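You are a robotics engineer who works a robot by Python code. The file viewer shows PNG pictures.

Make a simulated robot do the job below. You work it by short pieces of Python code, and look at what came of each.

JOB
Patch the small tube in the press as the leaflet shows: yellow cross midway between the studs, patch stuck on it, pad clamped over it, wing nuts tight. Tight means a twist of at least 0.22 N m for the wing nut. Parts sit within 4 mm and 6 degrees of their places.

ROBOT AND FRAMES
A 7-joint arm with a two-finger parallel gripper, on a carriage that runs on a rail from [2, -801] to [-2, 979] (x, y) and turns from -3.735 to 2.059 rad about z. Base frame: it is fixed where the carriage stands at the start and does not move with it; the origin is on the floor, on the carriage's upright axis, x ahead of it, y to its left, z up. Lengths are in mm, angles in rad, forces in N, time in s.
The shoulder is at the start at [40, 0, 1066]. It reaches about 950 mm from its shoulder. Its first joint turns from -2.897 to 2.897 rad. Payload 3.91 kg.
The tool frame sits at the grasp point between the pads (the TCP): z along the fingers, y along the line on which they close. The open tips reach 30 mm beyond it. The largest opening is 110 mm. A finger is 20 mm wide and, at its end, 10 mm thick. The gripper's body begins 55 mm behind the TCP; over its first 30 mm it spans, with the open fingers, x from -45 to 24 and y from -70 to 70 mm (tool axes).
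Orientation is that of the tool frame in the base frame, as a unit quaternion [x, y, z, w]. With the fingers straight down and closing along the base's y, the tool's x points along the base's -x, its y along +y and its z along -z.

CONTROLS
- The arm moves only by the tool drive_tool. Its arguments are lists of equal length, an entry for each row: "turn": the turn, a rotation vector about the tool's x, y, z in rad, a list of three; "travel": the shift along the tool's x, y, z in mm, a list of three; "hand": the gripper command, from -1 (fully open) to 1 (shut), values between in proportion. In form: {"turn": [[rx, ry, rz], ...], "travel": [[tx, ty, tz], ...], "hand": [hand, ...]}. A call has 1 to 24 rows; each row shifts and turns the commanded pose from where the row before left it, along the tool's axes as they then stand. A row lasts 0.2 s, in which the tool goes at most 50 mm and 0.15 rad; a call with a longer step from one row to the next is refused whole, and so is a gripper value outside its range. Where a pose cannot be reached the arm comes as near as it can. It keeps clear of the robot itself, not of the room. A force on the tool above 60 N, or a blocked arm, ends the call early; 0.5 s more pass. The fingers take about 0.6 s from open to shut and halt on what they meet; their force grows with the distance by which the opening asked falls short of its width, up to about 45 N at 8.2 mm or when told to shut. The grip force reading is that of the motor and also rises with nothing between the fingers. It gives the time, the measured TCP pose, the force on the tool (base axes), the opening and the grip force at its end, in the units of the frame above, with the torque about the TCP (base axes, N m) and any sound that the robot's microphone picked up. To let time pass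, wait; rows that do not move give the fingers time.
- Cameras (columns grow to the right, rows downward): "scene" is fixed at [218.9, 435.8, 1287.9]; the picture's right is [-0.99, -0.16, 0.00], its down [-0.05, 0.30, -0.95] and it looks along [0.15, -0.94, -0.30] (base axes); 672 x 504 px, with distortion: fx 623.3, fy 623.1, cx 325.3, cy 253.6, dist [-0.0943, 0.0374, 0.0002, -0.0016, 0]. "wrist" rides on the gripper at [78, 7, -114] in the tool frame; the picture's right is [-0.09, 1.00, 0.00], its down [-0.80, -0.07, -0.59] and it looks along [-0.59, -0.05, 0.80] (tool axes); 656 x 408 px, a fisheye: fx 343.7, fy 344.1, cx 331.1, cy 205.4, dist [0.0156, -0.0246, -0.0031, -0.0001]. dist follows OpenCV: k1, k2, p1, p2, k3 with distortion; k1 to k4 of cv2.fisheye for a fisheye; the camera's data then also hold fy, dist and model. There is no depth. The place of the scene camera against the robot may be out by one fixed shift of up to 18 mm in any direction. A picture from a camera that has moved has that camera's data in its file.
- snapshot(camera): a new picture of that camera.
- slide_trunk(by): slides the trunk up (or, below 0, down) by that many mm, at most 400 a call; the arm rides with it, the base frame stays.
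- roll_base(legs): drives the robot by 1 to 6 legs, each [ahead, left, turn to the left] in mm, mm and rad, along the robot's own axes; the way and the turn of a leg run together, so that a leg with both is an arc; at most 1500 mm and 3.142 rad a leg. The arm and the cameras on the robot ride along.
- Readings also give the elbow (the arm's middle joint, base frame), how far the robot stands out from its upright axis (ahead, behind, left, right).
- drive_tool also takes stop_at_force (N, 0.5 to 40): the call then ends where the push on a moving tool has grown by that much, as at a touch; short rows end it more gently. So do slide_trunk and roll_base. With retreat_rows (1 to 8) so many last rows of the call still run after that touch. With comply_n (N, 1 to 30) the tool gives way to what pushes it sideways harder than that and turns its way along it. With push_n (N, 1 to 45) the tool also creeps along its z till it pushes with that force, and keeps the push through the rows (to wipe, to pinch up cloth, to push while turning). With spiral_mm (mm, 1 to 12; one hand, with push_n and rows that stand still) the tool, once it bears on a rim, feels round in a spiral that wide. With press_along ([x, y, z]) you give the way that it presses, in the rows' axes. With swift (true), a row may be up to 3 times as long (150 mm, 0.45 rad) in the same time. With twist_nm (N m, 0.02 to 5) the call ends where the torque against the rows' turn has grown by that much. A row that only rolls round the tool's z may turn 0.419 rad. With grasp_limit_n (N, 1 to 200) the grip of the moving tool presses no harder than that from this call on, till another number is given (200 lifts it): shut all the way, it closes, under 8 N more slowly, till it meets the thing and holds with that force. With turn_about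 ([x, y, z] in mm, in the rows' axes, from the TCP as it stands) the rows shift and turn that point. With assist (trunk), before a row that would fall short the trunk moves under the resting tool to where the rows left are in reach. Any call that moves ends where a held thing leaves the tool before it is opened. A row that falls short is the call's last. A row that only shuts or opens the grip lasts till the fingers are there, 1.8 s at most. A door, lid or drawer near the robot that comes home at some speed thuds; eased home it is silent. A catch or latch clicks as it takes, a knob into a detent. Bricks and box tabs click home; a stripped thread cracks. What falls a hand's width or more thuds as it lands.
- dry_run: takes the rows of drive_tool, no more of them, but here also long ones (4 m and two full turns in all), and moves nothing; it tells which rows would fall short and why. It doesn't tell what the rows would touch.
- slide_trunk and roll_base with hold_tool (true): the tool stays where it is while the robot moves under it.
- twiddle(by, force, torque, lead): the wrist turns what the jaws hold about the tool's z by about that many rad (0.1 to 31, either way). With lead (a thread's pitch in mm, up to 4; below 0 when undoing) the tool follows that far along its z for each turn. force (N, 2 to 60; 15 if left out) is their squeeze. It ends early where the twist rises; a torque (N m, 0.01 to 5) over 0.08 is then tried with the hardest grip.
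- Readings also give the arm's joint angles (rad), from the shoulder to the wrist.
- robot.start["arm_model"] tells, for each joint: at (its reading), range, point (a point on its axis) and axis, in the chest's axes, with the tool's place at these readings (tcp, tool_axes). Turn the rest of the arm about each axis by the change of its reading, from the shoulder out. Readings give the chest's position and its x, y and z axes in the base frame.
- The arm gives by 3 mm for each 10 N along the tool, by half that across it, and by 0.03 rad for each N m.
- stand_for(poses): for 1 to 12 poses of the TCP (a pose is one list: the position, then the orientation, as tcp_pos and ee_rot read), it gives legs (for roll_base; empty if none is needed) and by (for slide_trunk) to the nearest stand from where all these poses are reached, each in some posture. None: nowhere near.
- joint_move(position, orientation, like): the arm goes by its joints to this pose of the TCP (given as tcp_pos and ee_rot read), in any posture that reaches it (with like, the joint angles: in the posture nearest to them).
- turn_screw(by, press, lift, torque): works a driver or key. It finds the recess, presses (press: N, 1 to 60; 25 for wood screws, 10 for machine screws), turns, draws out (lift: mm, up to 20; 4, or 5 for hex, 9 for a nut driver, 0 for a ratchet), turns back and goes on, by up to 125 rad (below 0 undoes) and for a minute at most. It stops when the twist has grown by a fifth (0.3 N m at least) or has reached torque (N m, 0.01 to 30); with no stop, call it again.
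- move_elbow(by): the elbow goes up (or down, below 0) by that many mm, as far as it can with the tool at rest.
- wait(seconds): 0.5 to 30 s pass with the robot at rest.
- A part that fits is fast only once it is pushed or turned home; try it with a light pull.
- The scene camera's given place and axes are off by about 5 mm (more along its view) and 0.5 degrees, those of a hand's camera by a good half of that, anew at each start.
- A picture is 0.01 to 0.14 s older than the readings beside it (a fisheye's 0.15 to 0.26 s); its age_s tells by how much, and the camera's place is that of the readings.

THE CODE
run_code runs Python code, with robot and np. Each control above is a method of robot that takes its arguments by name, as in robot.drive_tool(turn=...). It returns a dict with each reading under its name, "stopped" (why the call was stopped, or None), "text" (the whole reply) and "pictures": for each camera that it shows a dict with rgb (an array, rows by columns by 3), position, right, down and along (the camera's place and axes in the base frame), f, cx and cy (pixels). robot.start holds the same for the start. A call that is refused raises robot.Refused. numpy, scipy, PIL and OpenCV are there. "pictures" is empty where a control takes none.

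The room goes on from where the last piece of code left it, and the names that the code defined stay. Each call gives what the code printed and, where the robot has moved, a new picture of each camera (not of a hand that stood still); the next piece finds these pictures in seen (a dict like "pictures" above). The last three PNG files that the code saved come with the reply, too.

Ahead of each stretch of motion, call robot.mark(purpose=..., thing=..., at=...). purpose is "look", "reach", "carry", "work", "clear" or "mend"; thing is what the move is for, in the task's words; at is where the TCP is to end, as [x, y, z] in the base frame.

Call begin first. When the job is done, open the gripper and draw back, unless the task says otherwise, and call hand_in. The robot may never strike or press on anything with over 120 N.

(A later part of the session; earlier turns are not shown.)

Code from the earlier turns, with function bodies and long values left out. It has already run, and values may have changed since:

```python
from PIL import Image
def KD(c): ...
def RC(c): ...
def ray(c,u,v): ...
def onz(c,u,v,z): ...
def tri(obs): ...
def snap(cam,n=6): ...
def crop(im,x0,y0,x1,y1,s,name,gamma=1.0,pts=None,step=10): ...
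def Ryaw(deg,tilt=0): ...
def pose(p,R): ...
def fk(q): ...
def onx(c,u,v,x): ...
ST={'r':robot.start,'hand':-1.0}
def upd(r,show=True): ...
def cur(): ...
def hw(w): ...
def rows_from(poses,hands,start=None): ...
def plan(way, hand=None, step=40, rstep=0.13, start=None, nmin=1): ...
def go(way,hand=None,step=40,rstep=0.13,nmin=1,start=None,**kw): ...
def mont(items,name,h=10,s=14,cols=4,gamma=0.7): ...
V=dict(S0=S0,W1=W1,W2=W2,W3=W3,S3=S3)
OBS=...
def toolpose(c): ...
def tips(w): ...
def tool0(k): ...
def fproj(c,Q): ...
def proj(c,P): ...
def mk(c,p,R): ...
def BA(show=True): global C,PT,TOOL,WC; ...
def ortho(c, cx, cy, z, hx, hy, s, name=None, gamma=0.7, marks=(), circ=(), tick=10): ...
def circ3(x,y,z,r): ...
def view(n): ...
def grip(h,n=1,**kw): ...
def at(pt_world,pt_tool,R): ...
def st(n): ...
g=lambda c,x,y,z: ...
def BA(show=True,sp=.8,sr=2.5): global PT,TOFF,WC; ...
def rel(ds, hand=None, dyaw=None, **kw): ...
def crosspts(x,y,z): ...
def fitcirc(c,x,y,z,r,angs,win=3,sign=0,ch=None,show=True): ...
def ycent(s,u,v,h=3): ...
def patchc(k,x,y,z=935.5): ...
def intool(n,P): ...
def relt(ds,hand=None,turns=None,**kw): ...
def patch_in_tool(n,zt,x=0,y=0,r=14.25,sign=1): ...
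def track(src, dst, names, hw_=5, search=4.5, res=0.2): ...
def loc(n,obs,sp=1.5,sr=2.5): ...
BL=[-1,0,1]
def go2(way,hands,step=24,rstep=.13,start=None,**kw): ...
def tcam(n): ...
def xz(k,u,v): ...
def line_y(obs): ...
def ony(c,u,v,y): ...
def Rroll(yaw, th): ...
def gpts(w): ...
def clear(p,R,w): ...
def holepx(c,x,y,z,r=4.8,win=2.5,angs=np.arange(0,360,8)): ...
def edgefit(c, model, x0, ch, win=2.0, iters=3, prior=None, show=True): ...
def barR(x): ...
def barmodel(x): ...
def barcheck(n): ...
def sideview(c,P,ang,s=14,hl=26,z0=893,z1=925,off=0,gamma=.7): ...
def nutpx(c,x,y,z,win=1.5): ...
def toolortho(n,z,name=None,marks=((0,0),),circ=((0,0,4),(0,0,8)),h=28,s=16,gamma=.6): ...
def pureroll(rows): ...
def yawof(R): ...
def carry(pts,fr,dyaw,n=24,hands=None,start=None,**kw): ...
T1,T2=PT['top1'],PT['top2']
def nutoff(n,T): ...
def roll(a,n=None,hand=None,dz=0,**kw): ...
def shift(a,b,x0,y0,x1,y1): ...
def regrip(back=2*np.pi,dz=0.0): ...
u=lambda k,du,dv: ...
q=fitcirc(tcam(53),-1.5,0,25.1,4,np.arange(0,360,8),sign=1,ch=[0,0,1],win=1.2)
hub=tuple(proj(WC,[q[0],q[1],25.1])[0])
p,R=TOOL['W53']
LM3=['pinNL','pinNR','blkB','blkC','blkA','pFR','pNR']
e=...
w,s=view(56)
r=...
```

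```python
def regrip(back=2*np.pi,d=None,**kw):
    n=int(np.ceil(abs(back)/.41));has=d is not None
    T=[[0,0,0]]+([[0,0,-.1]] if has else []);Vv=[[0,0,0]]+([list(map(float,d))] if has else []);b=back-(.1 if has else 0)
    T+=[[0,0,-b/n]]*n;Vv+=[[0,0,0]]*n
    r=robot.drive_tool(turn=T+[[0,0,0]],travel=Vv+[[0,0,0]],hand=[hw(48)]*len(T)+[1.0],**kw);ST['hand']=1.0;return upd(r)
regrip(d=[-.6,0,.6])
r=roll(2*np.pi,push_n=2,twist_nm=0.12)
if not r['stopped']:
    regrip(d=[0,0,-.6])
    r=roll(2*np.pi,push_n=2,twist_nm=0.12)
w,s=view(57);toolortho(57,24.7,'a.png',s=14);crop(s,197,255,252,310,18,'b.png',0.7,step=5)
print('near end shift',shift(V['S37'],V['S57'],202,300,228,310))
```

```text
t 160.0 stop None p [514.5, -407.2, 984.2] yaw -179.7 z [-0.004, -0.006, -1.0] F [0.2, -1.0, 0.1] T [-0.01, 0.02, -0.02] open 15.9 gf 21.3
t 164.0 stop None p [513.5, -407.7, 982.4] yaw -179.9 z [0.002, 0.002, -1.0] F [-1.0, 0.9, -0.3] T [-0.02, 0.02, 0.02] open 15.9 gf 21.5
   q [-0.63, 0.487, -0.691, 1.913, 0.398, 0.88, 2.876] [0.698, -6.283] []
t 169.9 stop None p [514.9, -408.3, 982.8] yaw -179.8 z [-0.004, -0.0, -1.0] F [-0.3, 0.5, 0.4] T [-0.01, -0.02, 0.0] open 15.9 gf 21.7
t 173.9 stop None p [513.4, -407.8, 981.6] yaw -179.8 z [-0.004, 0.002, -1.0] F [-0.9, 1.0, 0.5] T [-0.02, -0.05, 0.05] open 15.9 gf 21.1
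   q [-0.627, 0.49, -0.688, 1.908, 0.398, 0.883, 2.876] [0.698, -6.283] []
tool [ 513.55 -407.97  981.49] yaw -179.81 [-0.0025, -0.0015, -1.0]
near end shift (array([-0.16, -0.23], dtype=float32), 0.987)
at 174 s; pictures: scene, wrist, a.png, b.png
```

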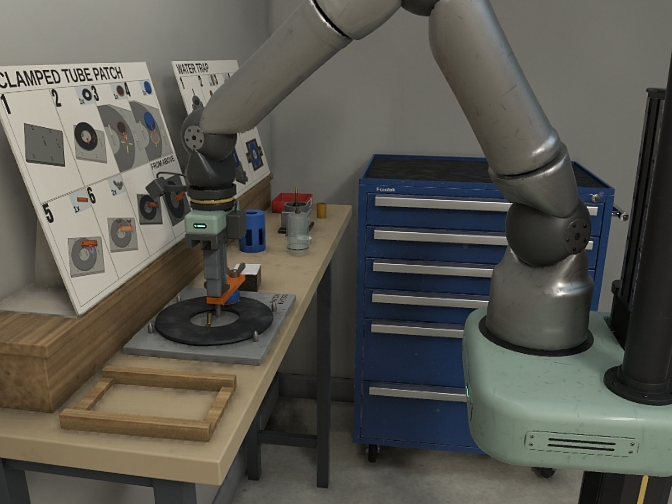

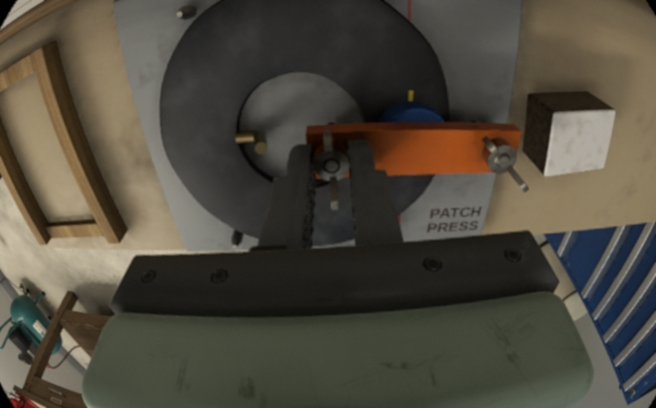

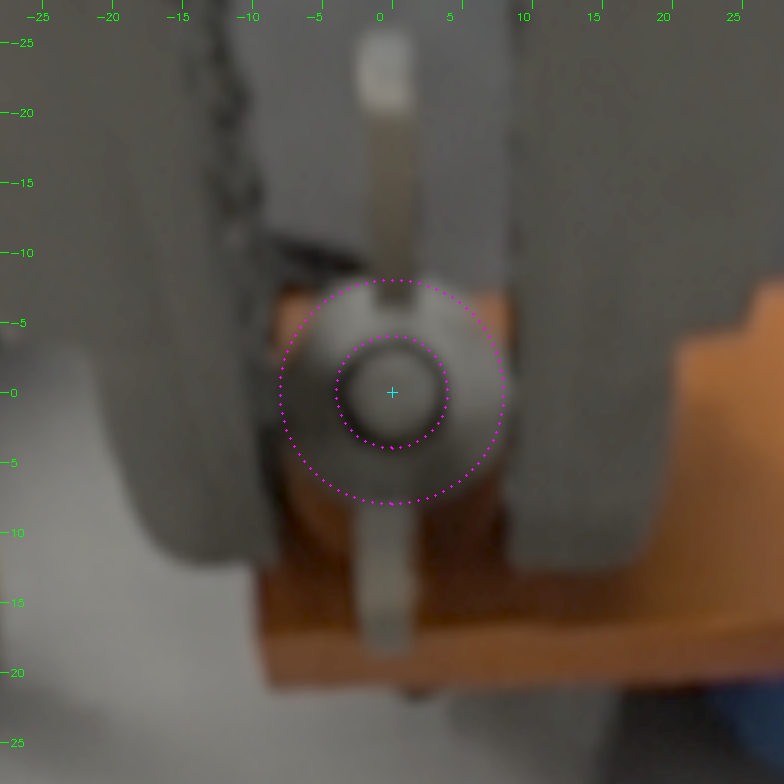

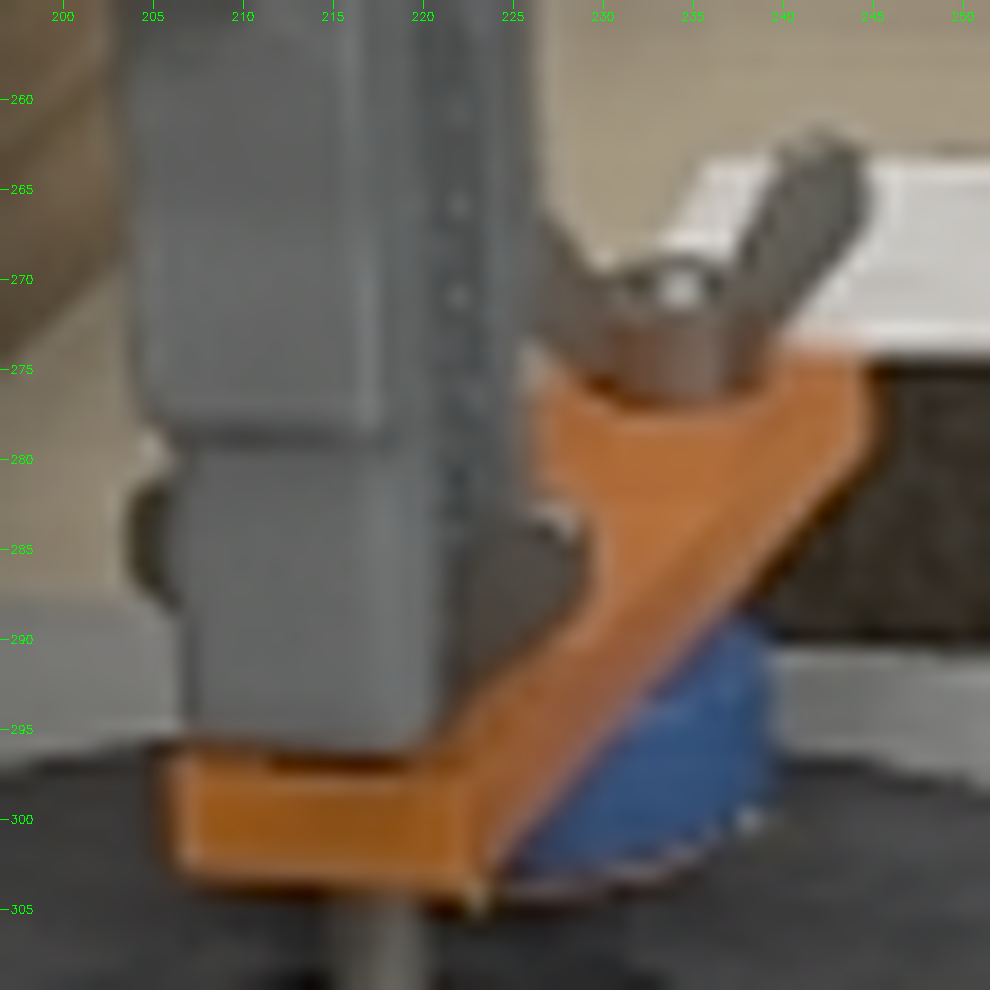

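```python
regrip(d=[0,0,1.0])
r=roll(2*np.pi,n=24,push_n=2,twist_nm=0.1)
w,s=view(58);toolortho(58,24.7,'a.png',s=14);crop(s,197,255,252,310,18,'b.png',0.7,step=5)
print('near end shift',shift(V['S37'],V['S58'],202,300,228,310))
```

```text
t 180.0 stop None p [514.9, -407.6, 980.0] yaw -179.5 z [0.0, -0.004, -1.0] F [-0.7, 0.7, -0.1] T [0.0, -0.02, 0.02] open 15.9 gf 22.2
t 186.8 stop stopped in row 22: the torque grew by the amount asked; the commanded pose is now the measured one p [513.3, -408.5, 979.3] yaw -129.7 z [-0.007, -0.003, -1.0] F [-0.4, 0.7, -0.3] T [-0.02, -0.03, -0.06] open 15.3 gf 23.5
   q [-0.473, 0.449, -0.489, 1.909, 0.272, 0.855, 2.11] [1.571, -6.283] []
tool [ 513.02 -409.35  979.27] yaw -129.87 [-0.0069, -0.0026, -1.0]
near end shift (array([-0.83, -0.08], dtype=float32), 0.998)
at 187 s; pictures: scene, wrist, a.png, b.png
```

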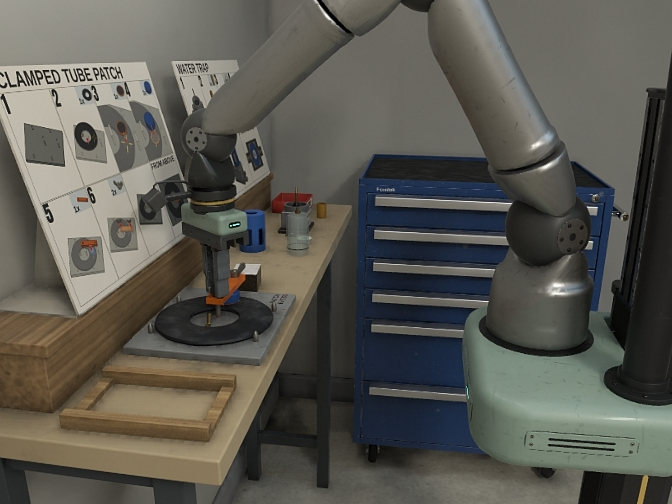

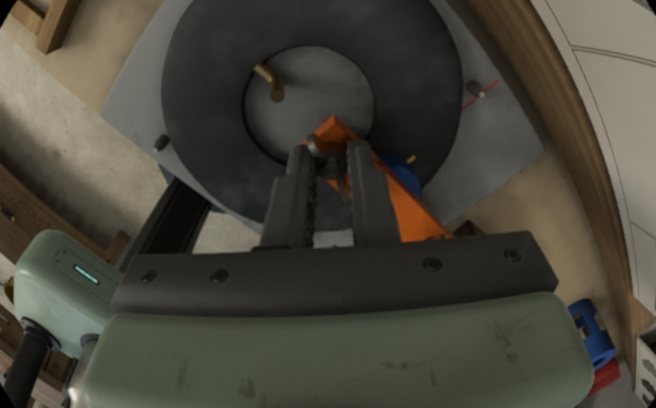

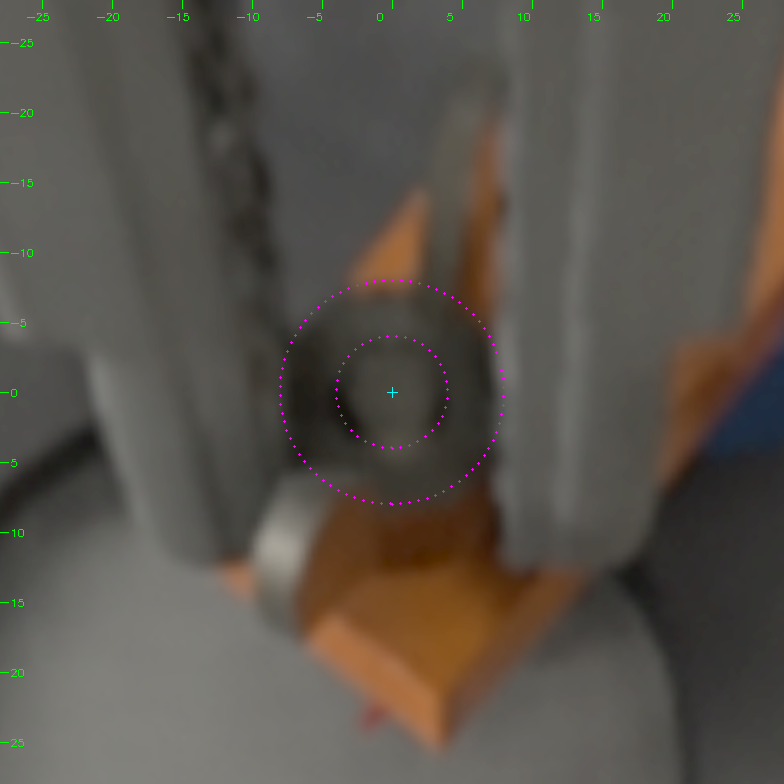

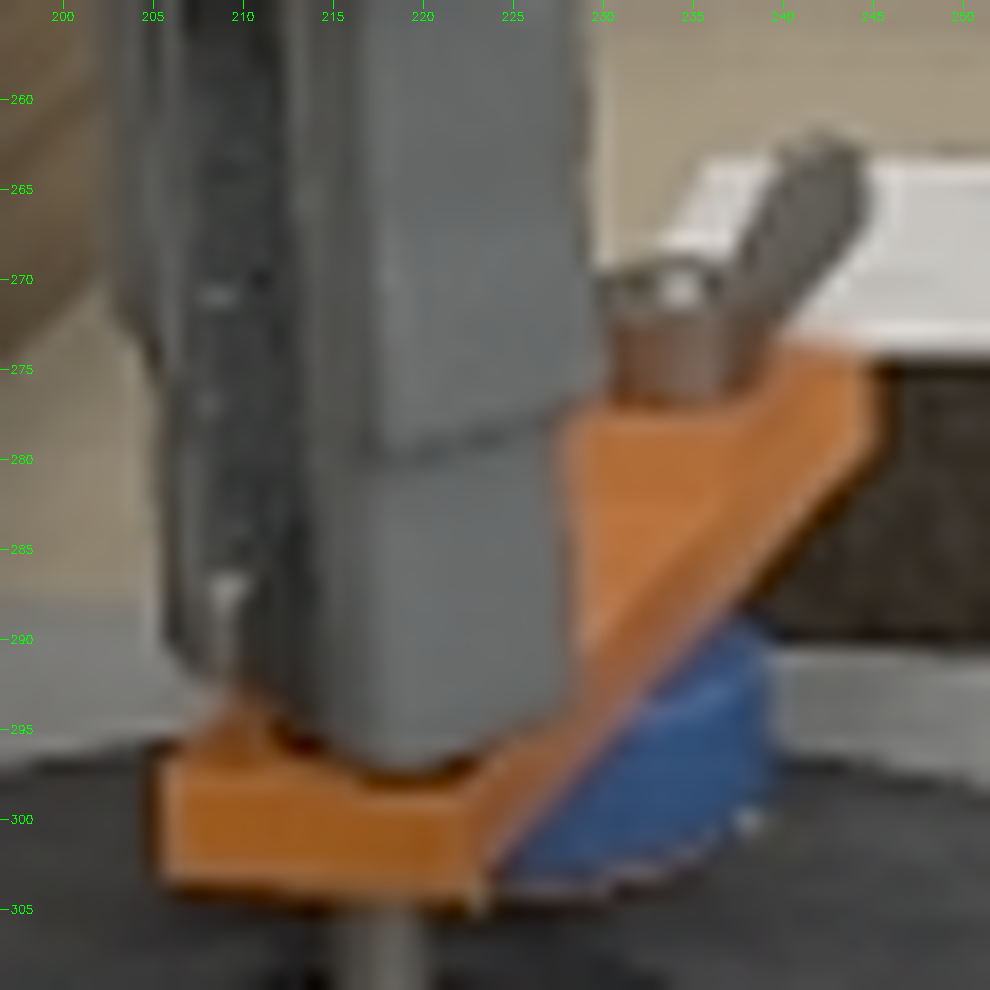

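```python
r=grip(1.0,n=2,grasp_limit_n=200)
r=roll(0.3,n=7,twist_nm=0.33);print(r['text'][:420])
w,s=view(59);toolortho(59,24.7,'a.png',s=14);crop(s,197,255,252,310,18,'b.png',0.7,step=5)
```

```text
t 187.2 stop None p [513.3, -408.5, 979.3] yaw -129.4 z [-0.006, -0.001, -1.0] F [0.0, -0.6, 0.6] T [-0.03, -0.01, -0.07] open 14.5 gf 45.2
t 188.9 stop None p [513.2, -408.4, 979.2] yaw -146.3 z [-0.006, 0.0, -1.0] F [-0.5, 0.7, 0.0] T [0.01, 0.01, 0.12] open 14.5 gf 45.4
   q [-0.522, 0.463, -0.553, 1.908, 0.314, 0.864, 2.361] [1.222, -6.283] []
t: 188.9
tcp_pos: [513.2, -408.4, 979.2]
ee_rot: [0.957, 0.29, -0.003, -0.001]
wrist_force: [-0.5, 0.7, 0.0]
wrist_torque: [0.01, 0.01, 0.12]
opening: 14.5
gripper_force: 45.4
joint angles: [-0.522, 0.463, -0.553, 1.908, 0.314, 0.864, 2.361]
elbow: [223.1, -361.2, 1395.8]
joints allow a turn about the tool's z of: [1.222, -6.283]
trunk travel left (down, up): [-512.0, 78.0]
robot x, y, heading: [3.3, -446.6, 0.001]
s
tool [ 513.84 -408.59  979.61] yaw -146.32 [-0.0063, -0.0019, -1.0]
at 189 s; pictures: scene, wrist, a.png, b.png
```

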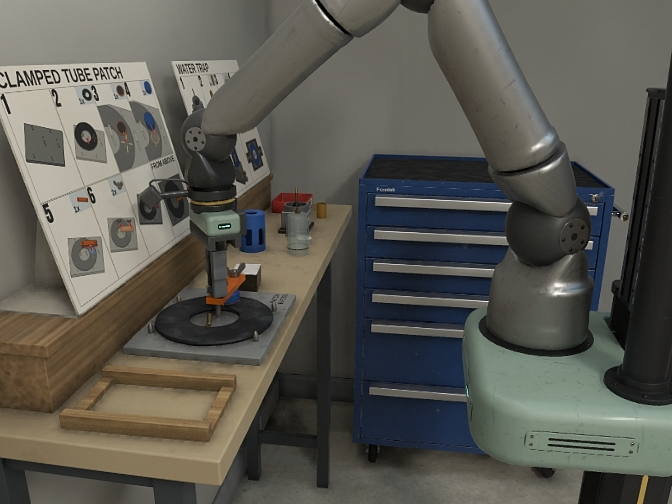

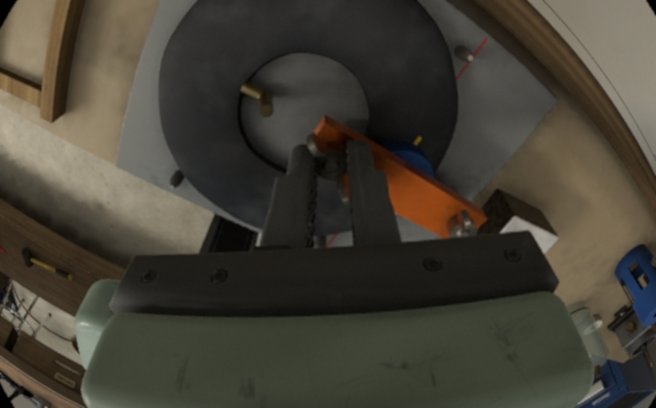

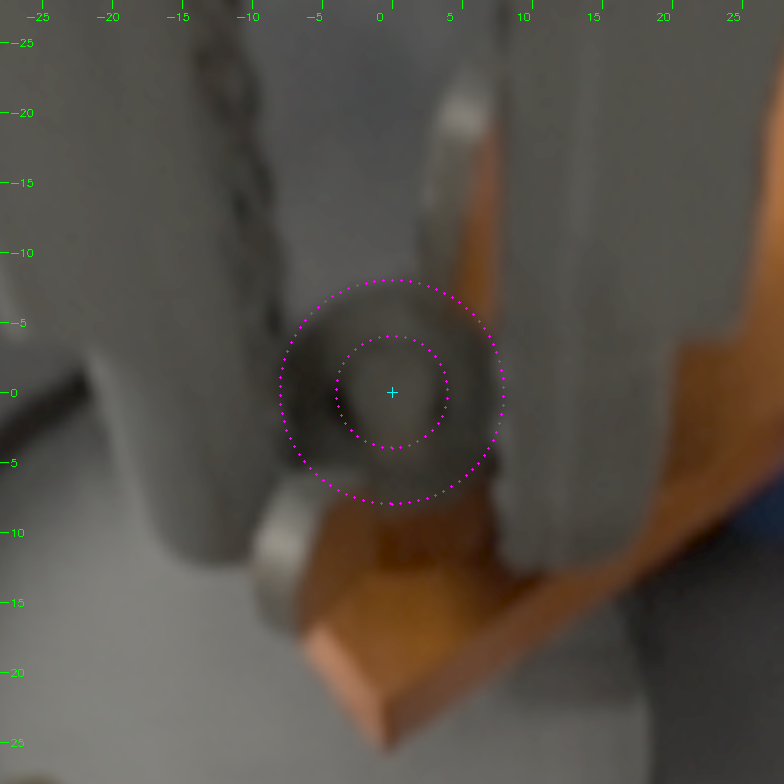

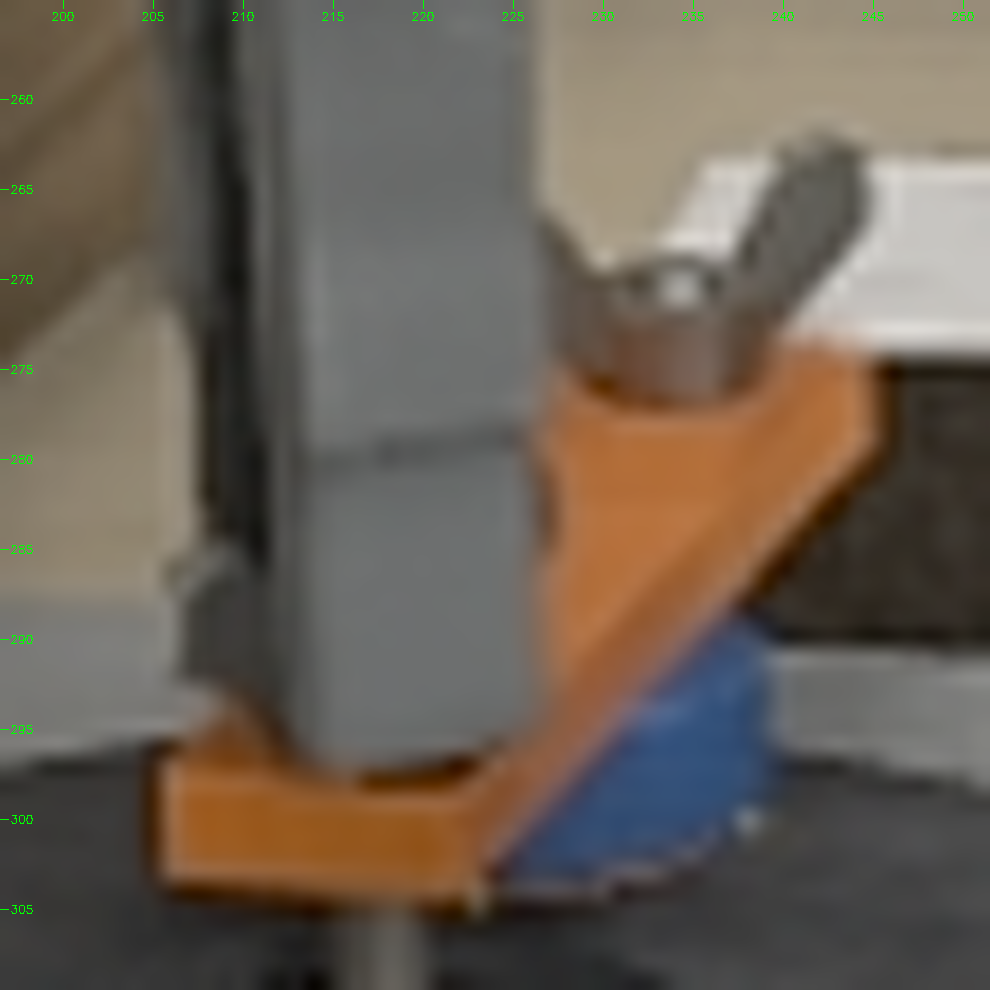

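```python
r=roll(0.55,n=11,twist_nm=0.22)
w,s=view(60);toolortho(60,24.7,'a.png',s=14);crop(s,197,255,252,310,18,'b.png',0.7,step=5)
```

```text
t 191.3 stop None p [513.3, -408.1, 979.1] yaw -177.6 z [-0.012, -0.002, -1.0] F [-3.8, 1.5, -0.2] T [0.18, 0.07, 0.24] open 14.5 gf 44.6
   q [-0.62, 0.497, -0.681, 1.904, 0.396, 0.89, 2.841] [0.698, -6.283] []
tool [ 513.13 -408.64  979.11] yaw -177.81 [-0.0129, -0.0032, -0.9999]
at 191 s; pictures: scene, wrist, a.png, b.png
```

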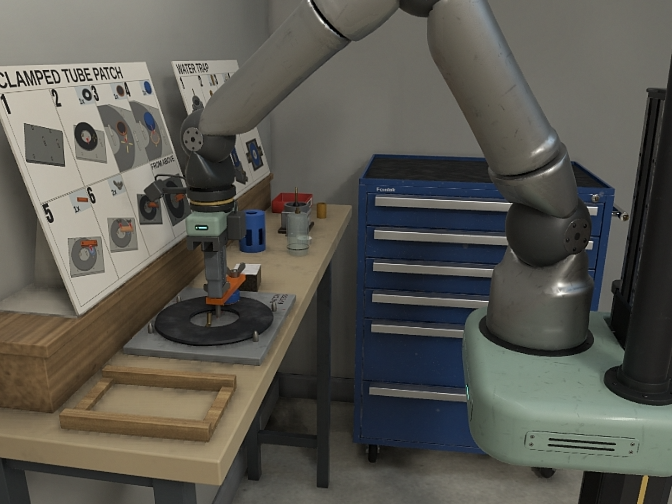

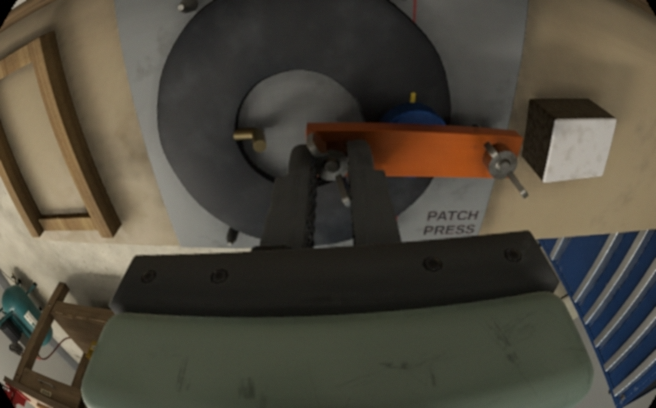

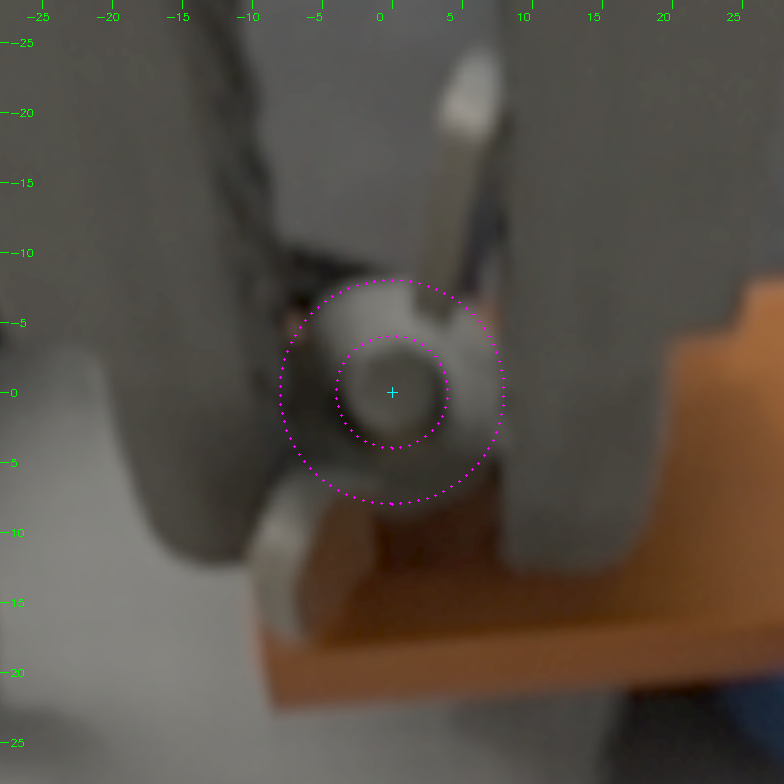

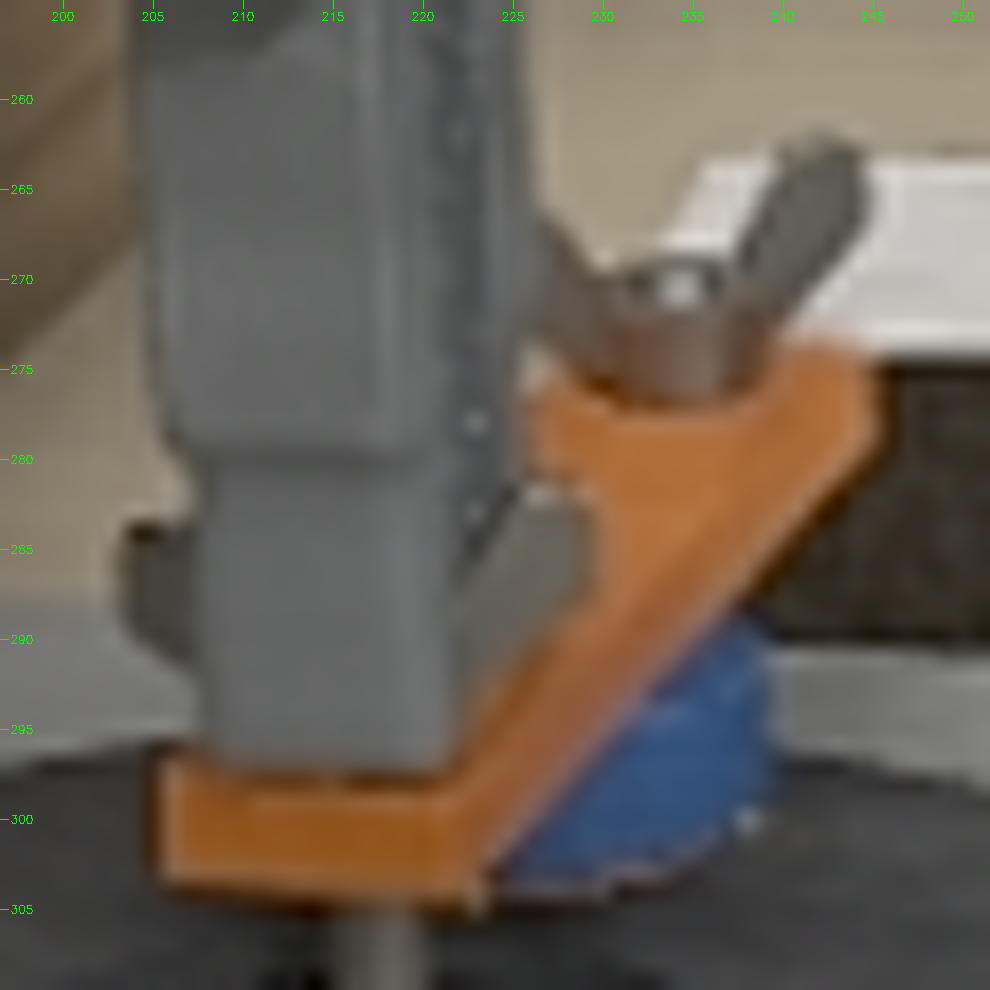

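```python
r=rel([[-.5/7,.2/7,0]]*7,dyaw=[-np.degrees(.05)]*7,twist_nm=0.16);print(r['text'][:520])
Ts=[robot.wait(seconds=0.5)['wrist_torque'] for i in range(1)];print(Ts)
w,s=view(61);toolortho(61,24.7,'a.png',s=14)
ortho(w,514,-495,962,35,35,10,'b.png',marks=[T2]);
```

```text
t 193.0 stop None p [513.0, -408.1, 979.0] yaw 162.2 z [-0.003, 0.005, -1.0] F [1.5, 2.5, 2.3] T [-0.02, 0.0, 0.32] open 14.5 gf 44.8
t: 193.0
tcp_pos: [513.0, -408.1, 979.0]
ee_rot: [0.988, -0.155, -0.002, -0.002]
wrist_force: [1.5, 2.5, 2.3]
wrist_torque: [-0.02, 0.0, 0.32]
opening: 14.5
gripper_force: 44.8
joint angles: [-0.822, 0.607, -0.974, 1.913, 0.623, 0.96, 3.002]
elbow: [222.7, -296.2, 1364.9]
joints allow a turn about the tool's z of: [0.349, -6.283]
trunk travel left (down, up): [-512.0, 78.0]
robot x, y, heading: [3.3, -446.6, 0.001]
stands out: [612.0, 209.0, 1634.0, 566.0]
chest position: [0.5, -444.4, 1066.9]
chest axes: [[1.0, 0.
[[0.05, -0.02, 0.16]]
tool [ 512.84 -407.77  979.43] yaw 161.86 [-0.0038, 0.0062, -1.0]
at 193 s; pictures: scene, wrist, a.png, b.png
```

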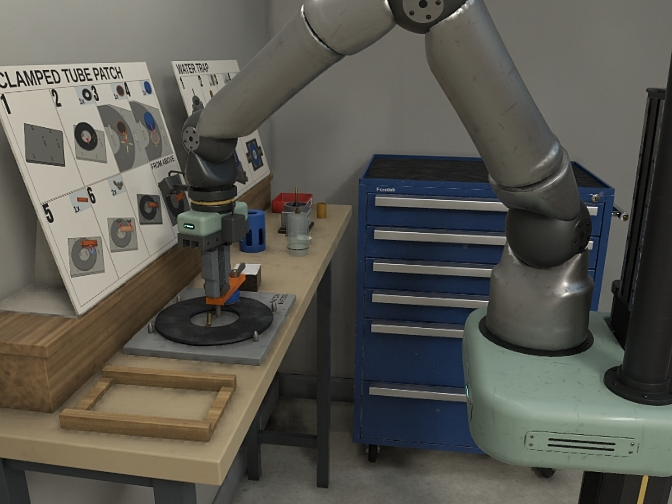

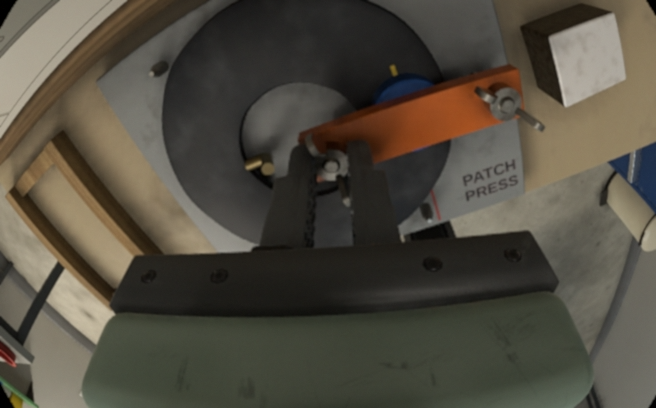

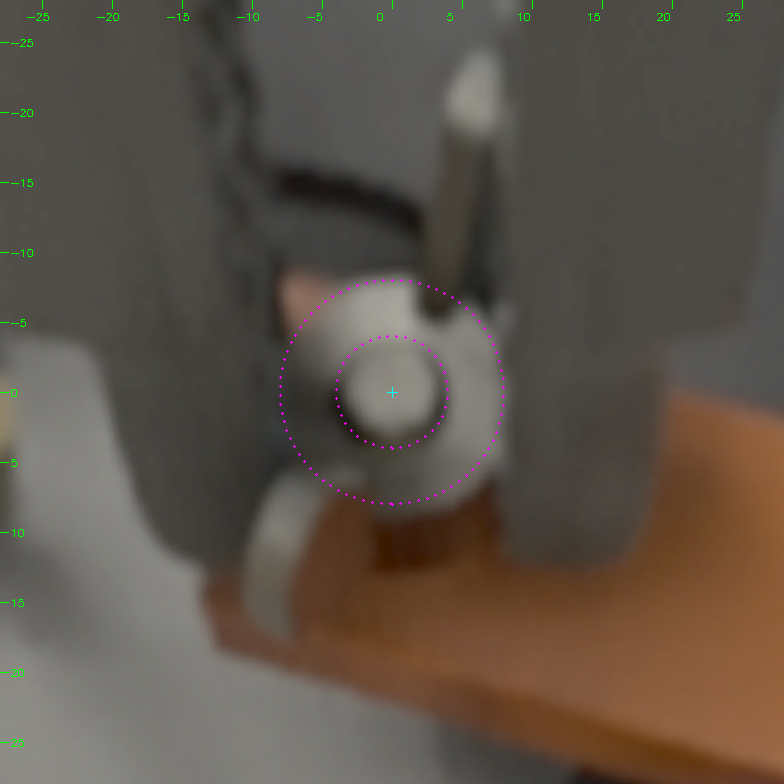

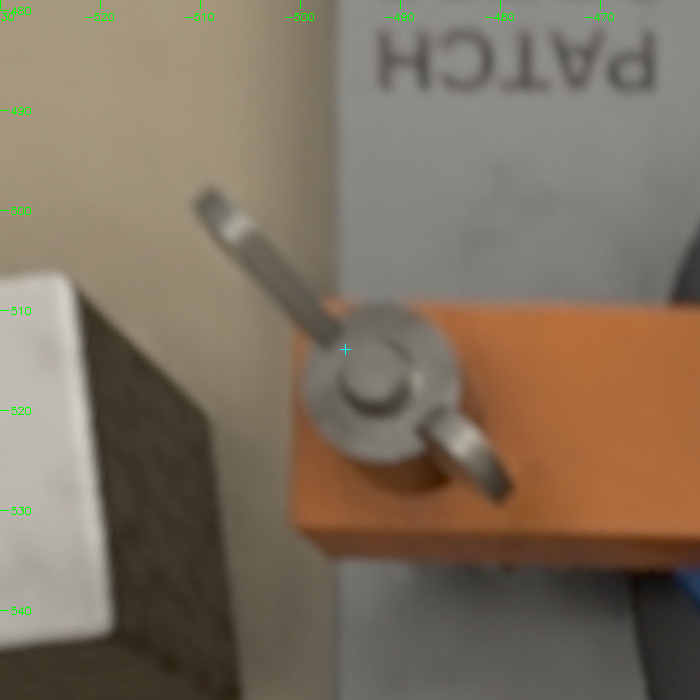

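```python
p,R=cur()
robot.mark(purpose='clear',thing='second wing nut',at=(p+[0,0,24]).tolist())
grip(hw(30))
robot.mark(purpose='reach',thing='wing nut',at=[514,-496,978.5])
go([(p+[0,0,24],R),([513.6,-452,1007],Ryaw(-155)),([514,-496,1002],Ryaw(-113)),([514,-496,978.5],Ryaw(-113))],step=12,rstep=.14)
w,s=view(62);toolortho(62,24.5,'a.png',s=14);crop(s,197,255,252,310,18,'b.png',0.7,step=5)
```

```text
t 194.4 stop None p [513.0, -408.0, 979.0] yaw 162.1 z [-0.002, 0.002, -1.0] F [0.7, 0.5, -0.4] T [0.01, 0.04, 0.01] open 29.7 gf 0.1
t 197.9 stop None p [511.8, -495.4, 978.3] yaw -113.2 z [-0.004, 0.002, -1.0] F [0.6, 0.2, 0.0] T [0.03, -0.01, -0.02] open 29.7 gf 0.1
tool [ 512.06 -496.43  979.02] yaw -113.23 [-0.0025, -0.0008, -1.0]
at 198 s; pictures: scene, wrist, a.png, b.png
```

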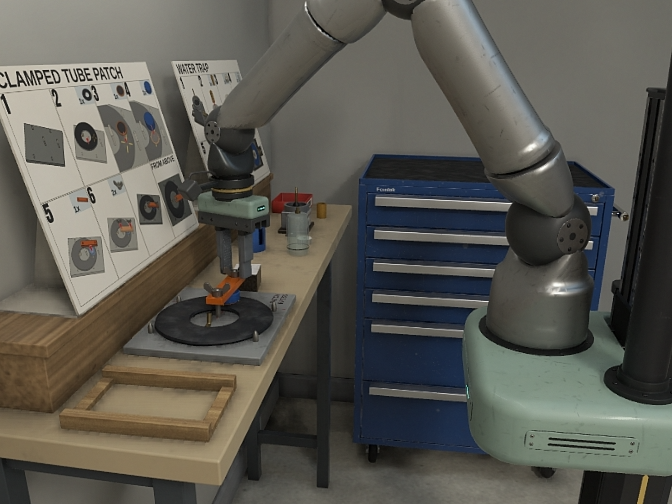

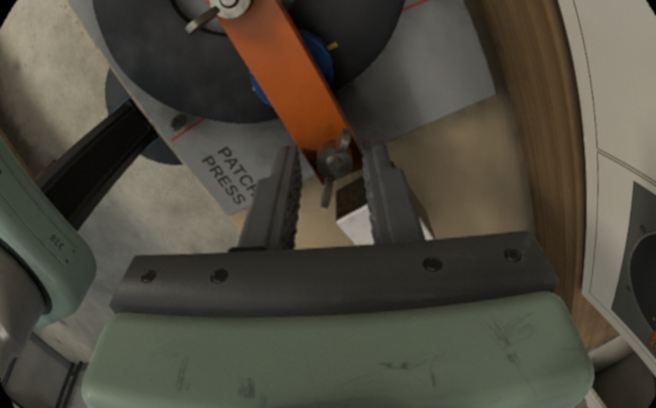

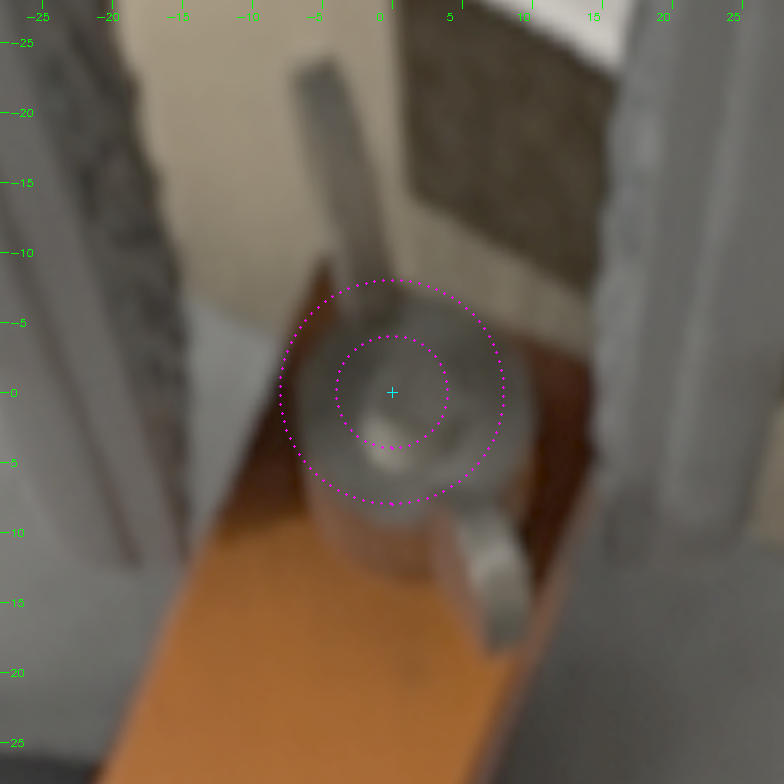

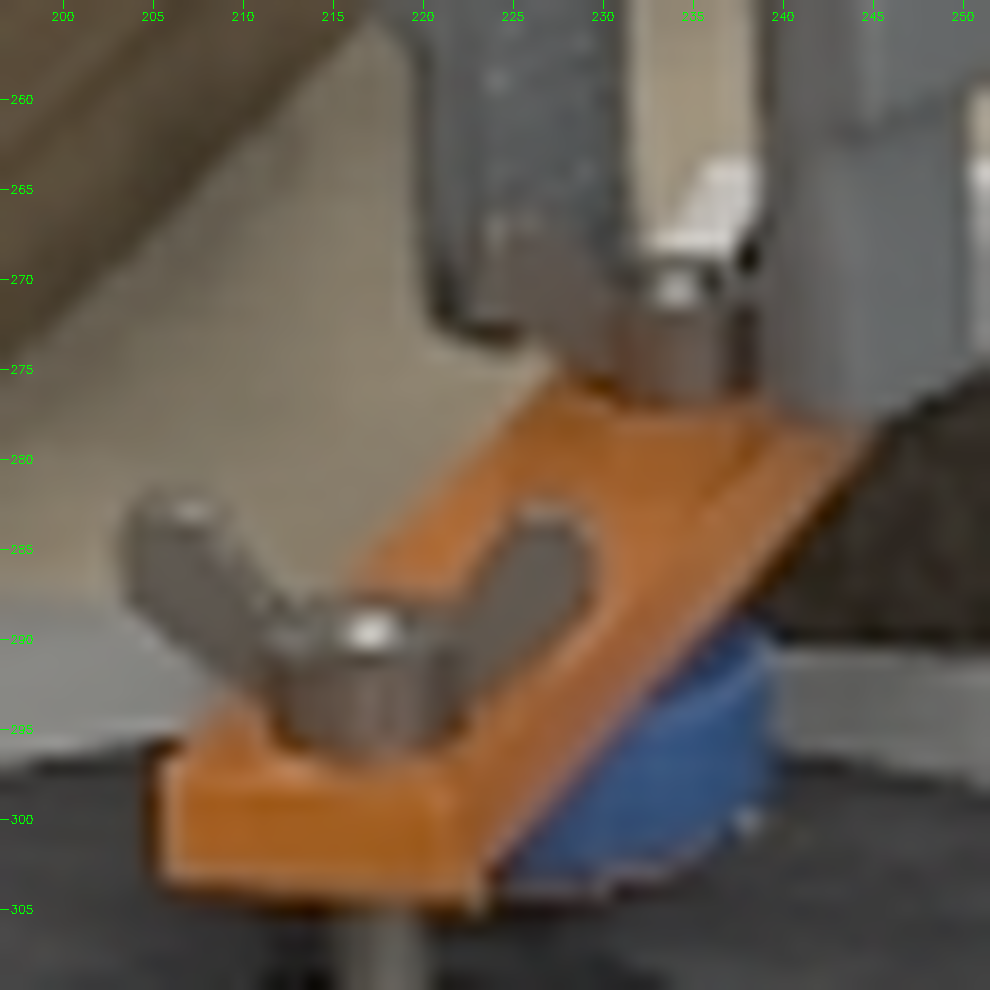

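```python
r=relt([[.6,1.7,.8],[0,0,0]],hand=[hw(22),1.0])
robot.mark(purpose='work',thing='wing nut',at=[514,-496,977.5])
w,s=view(63);a=toolortho(63,24.5,s=11)
r=roll(0.15,n=4,twist_nm=0.42)
w,s=view(64);b=toolortho(64,24.5,s=11);Image.fromarray(np.hstack([a,b])).save('a.png')
```

```text
t 198.5 stop None p [513.4, -495.6, 977.6] yaw -113.2 z [-0.005, 0.004, -1.0] F [-2.0, -0.8, 3.2] T [0.01, 0.07, 0.03] open 14.7 gf 44.8
tool [ 513.92 -497.52  978.24] yaw -113.18 [-0.0046, -0.0002, -1.0]
t 199.6 stop stopped in row 3: the torque grew by the amount asked; the commanded pose is now the measured one p [513.5, -495.3, 977.6] yaw -115.6 z [-0.009, -0.001, -1.0] F [0.8, 0.5, 0.1] T [-0.02, -0.03, 0.02] open 14.8 gf 44.4
   q [-0.471, 0.517, -0.735, 1.904, 0.436, 0.895, 1.534] [1.92, -5.76] []
tool [ 514.29 -496.03  977.9 ] yaw -115.58 [-0.0052, -0.0014, -1.0]
at 200 s; pictures: scene, wrist, a.png
```

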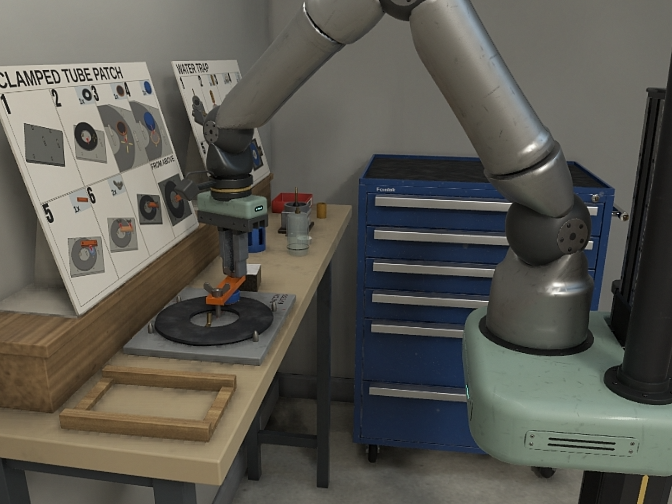

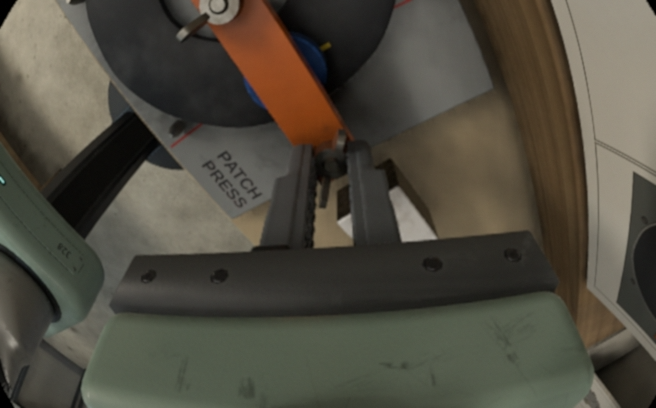

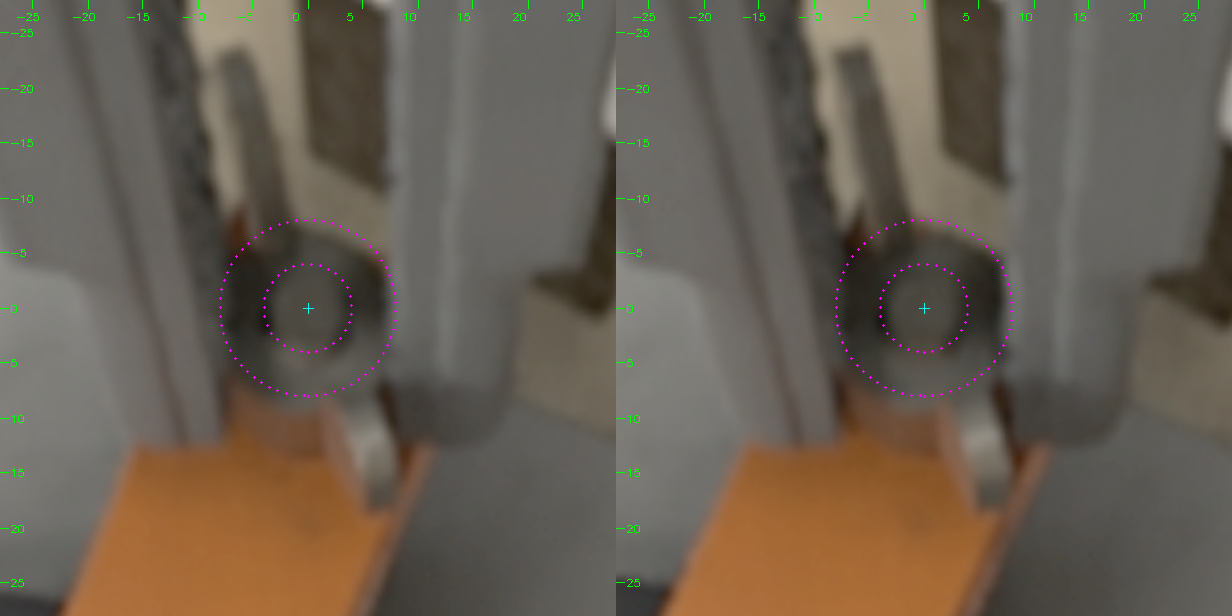

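```python
p,R=cur()
robot.mark(purpose='clear',thing='wing nut',at=[462,-430,1060])
grip(hw(30))
go2([(p+[0,0,28],R),([495,-472,1035],Ryaw(-105)),([462,-430,1060],Ryaw(-90))],[hw(30)]*2+[-1.0],step=18)
w,s=view(65)
loc(65,track('W19','W65',['redend0','redendx'],hw_=4)|track('W35','W65',['pFL','pFR']))
w=C['W65']
fitcirc(w,513.9,-389.5,915.5,87.3,np.r_[np.arange(170,250,3),np.arange(310,370,3)],sign=1)
fitcirc(w,513.9,-451.5,933.5,19.6,np.arange(140,220,3),sign=-1,ch=BL,win=2);fitcirc(w,513.9,-451.5,933.5,19.6,np.arange(-25,25,2),sign=-1,ch=BL,win=2)
M=PT['redx']
Image.fromarray(np.hstack([ortho(w,514,-451,919.5,40,35,9,marks=[M],circ=[(M[0],M[1],25)]),ortho(w,514,-451,933.5,40,35,9,marks=[M],circ=[(M[0],M[1],19.7)])])).save('a.png')
ortho(w,514,-451,961,40,75,8,'c.png',marks=[T1,T2]);
crop(s,140,245,300,360,8,'b.png',0.7)
print('near end shift since tightening',shift(V['S61'],V['S65'],202,300,228,310))
```

```text
t 200.2 stop None p [513.4, -495.4, 977.6] yaw -115.6 z [-0.009, -0.001, -1.0] F [-0.2, -0.3, -0.5] T [-0.01, -0.05, -0.01] open 30.0 gf 0.1
t 202.2 stop None p [464.1, -430.9, 1061.1] yaw -90.2 z [0.004, 0.004, -1.0] F [0.9, -0.7, 0.4] T [-0.01, 0.03, -0.02] open 109.7 gf 0.0
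tool [ 463.72 -432.27 1061.25] yaw -90.20 [0.0046, 0.0048, -1.0]
redend0 [ 0.9 -0.9  0. ] 0.94 [282.1 116.6]
redendx [ 0.7 -0.9  0. ] 0.97 [497.4 104.1]
pFL [1.1 4.5 0. ] 0.83 [492.2 164.8]
pFR [-0.3 -2.1  0. ] 0.90 [289.1 184.4]
loc [ 463.08 -431.71 1060.59] yaw -90.37 [0.0046, 0.0059, -1.0] corr [-0.05 -0.99 -0.75  0.55 -2.41 -2.32] res [-0.5  0.2  0.4 -0.4 -0.7  4.9  1.1 -0.7]
circle [ 514.21 -389.62   87.4 ] med res 0.17 47
circle [ 517.19 -449.31   24.11] med res 0.13 27
circle [ 504.67 -452.85   29.07] med res 0.14 25
near end shift since tightening (array([-0.05, -0.01], dtype=float32), 0.999)
at 202 s; pictures: scene, wrist, a.png, c.png, b.png
```

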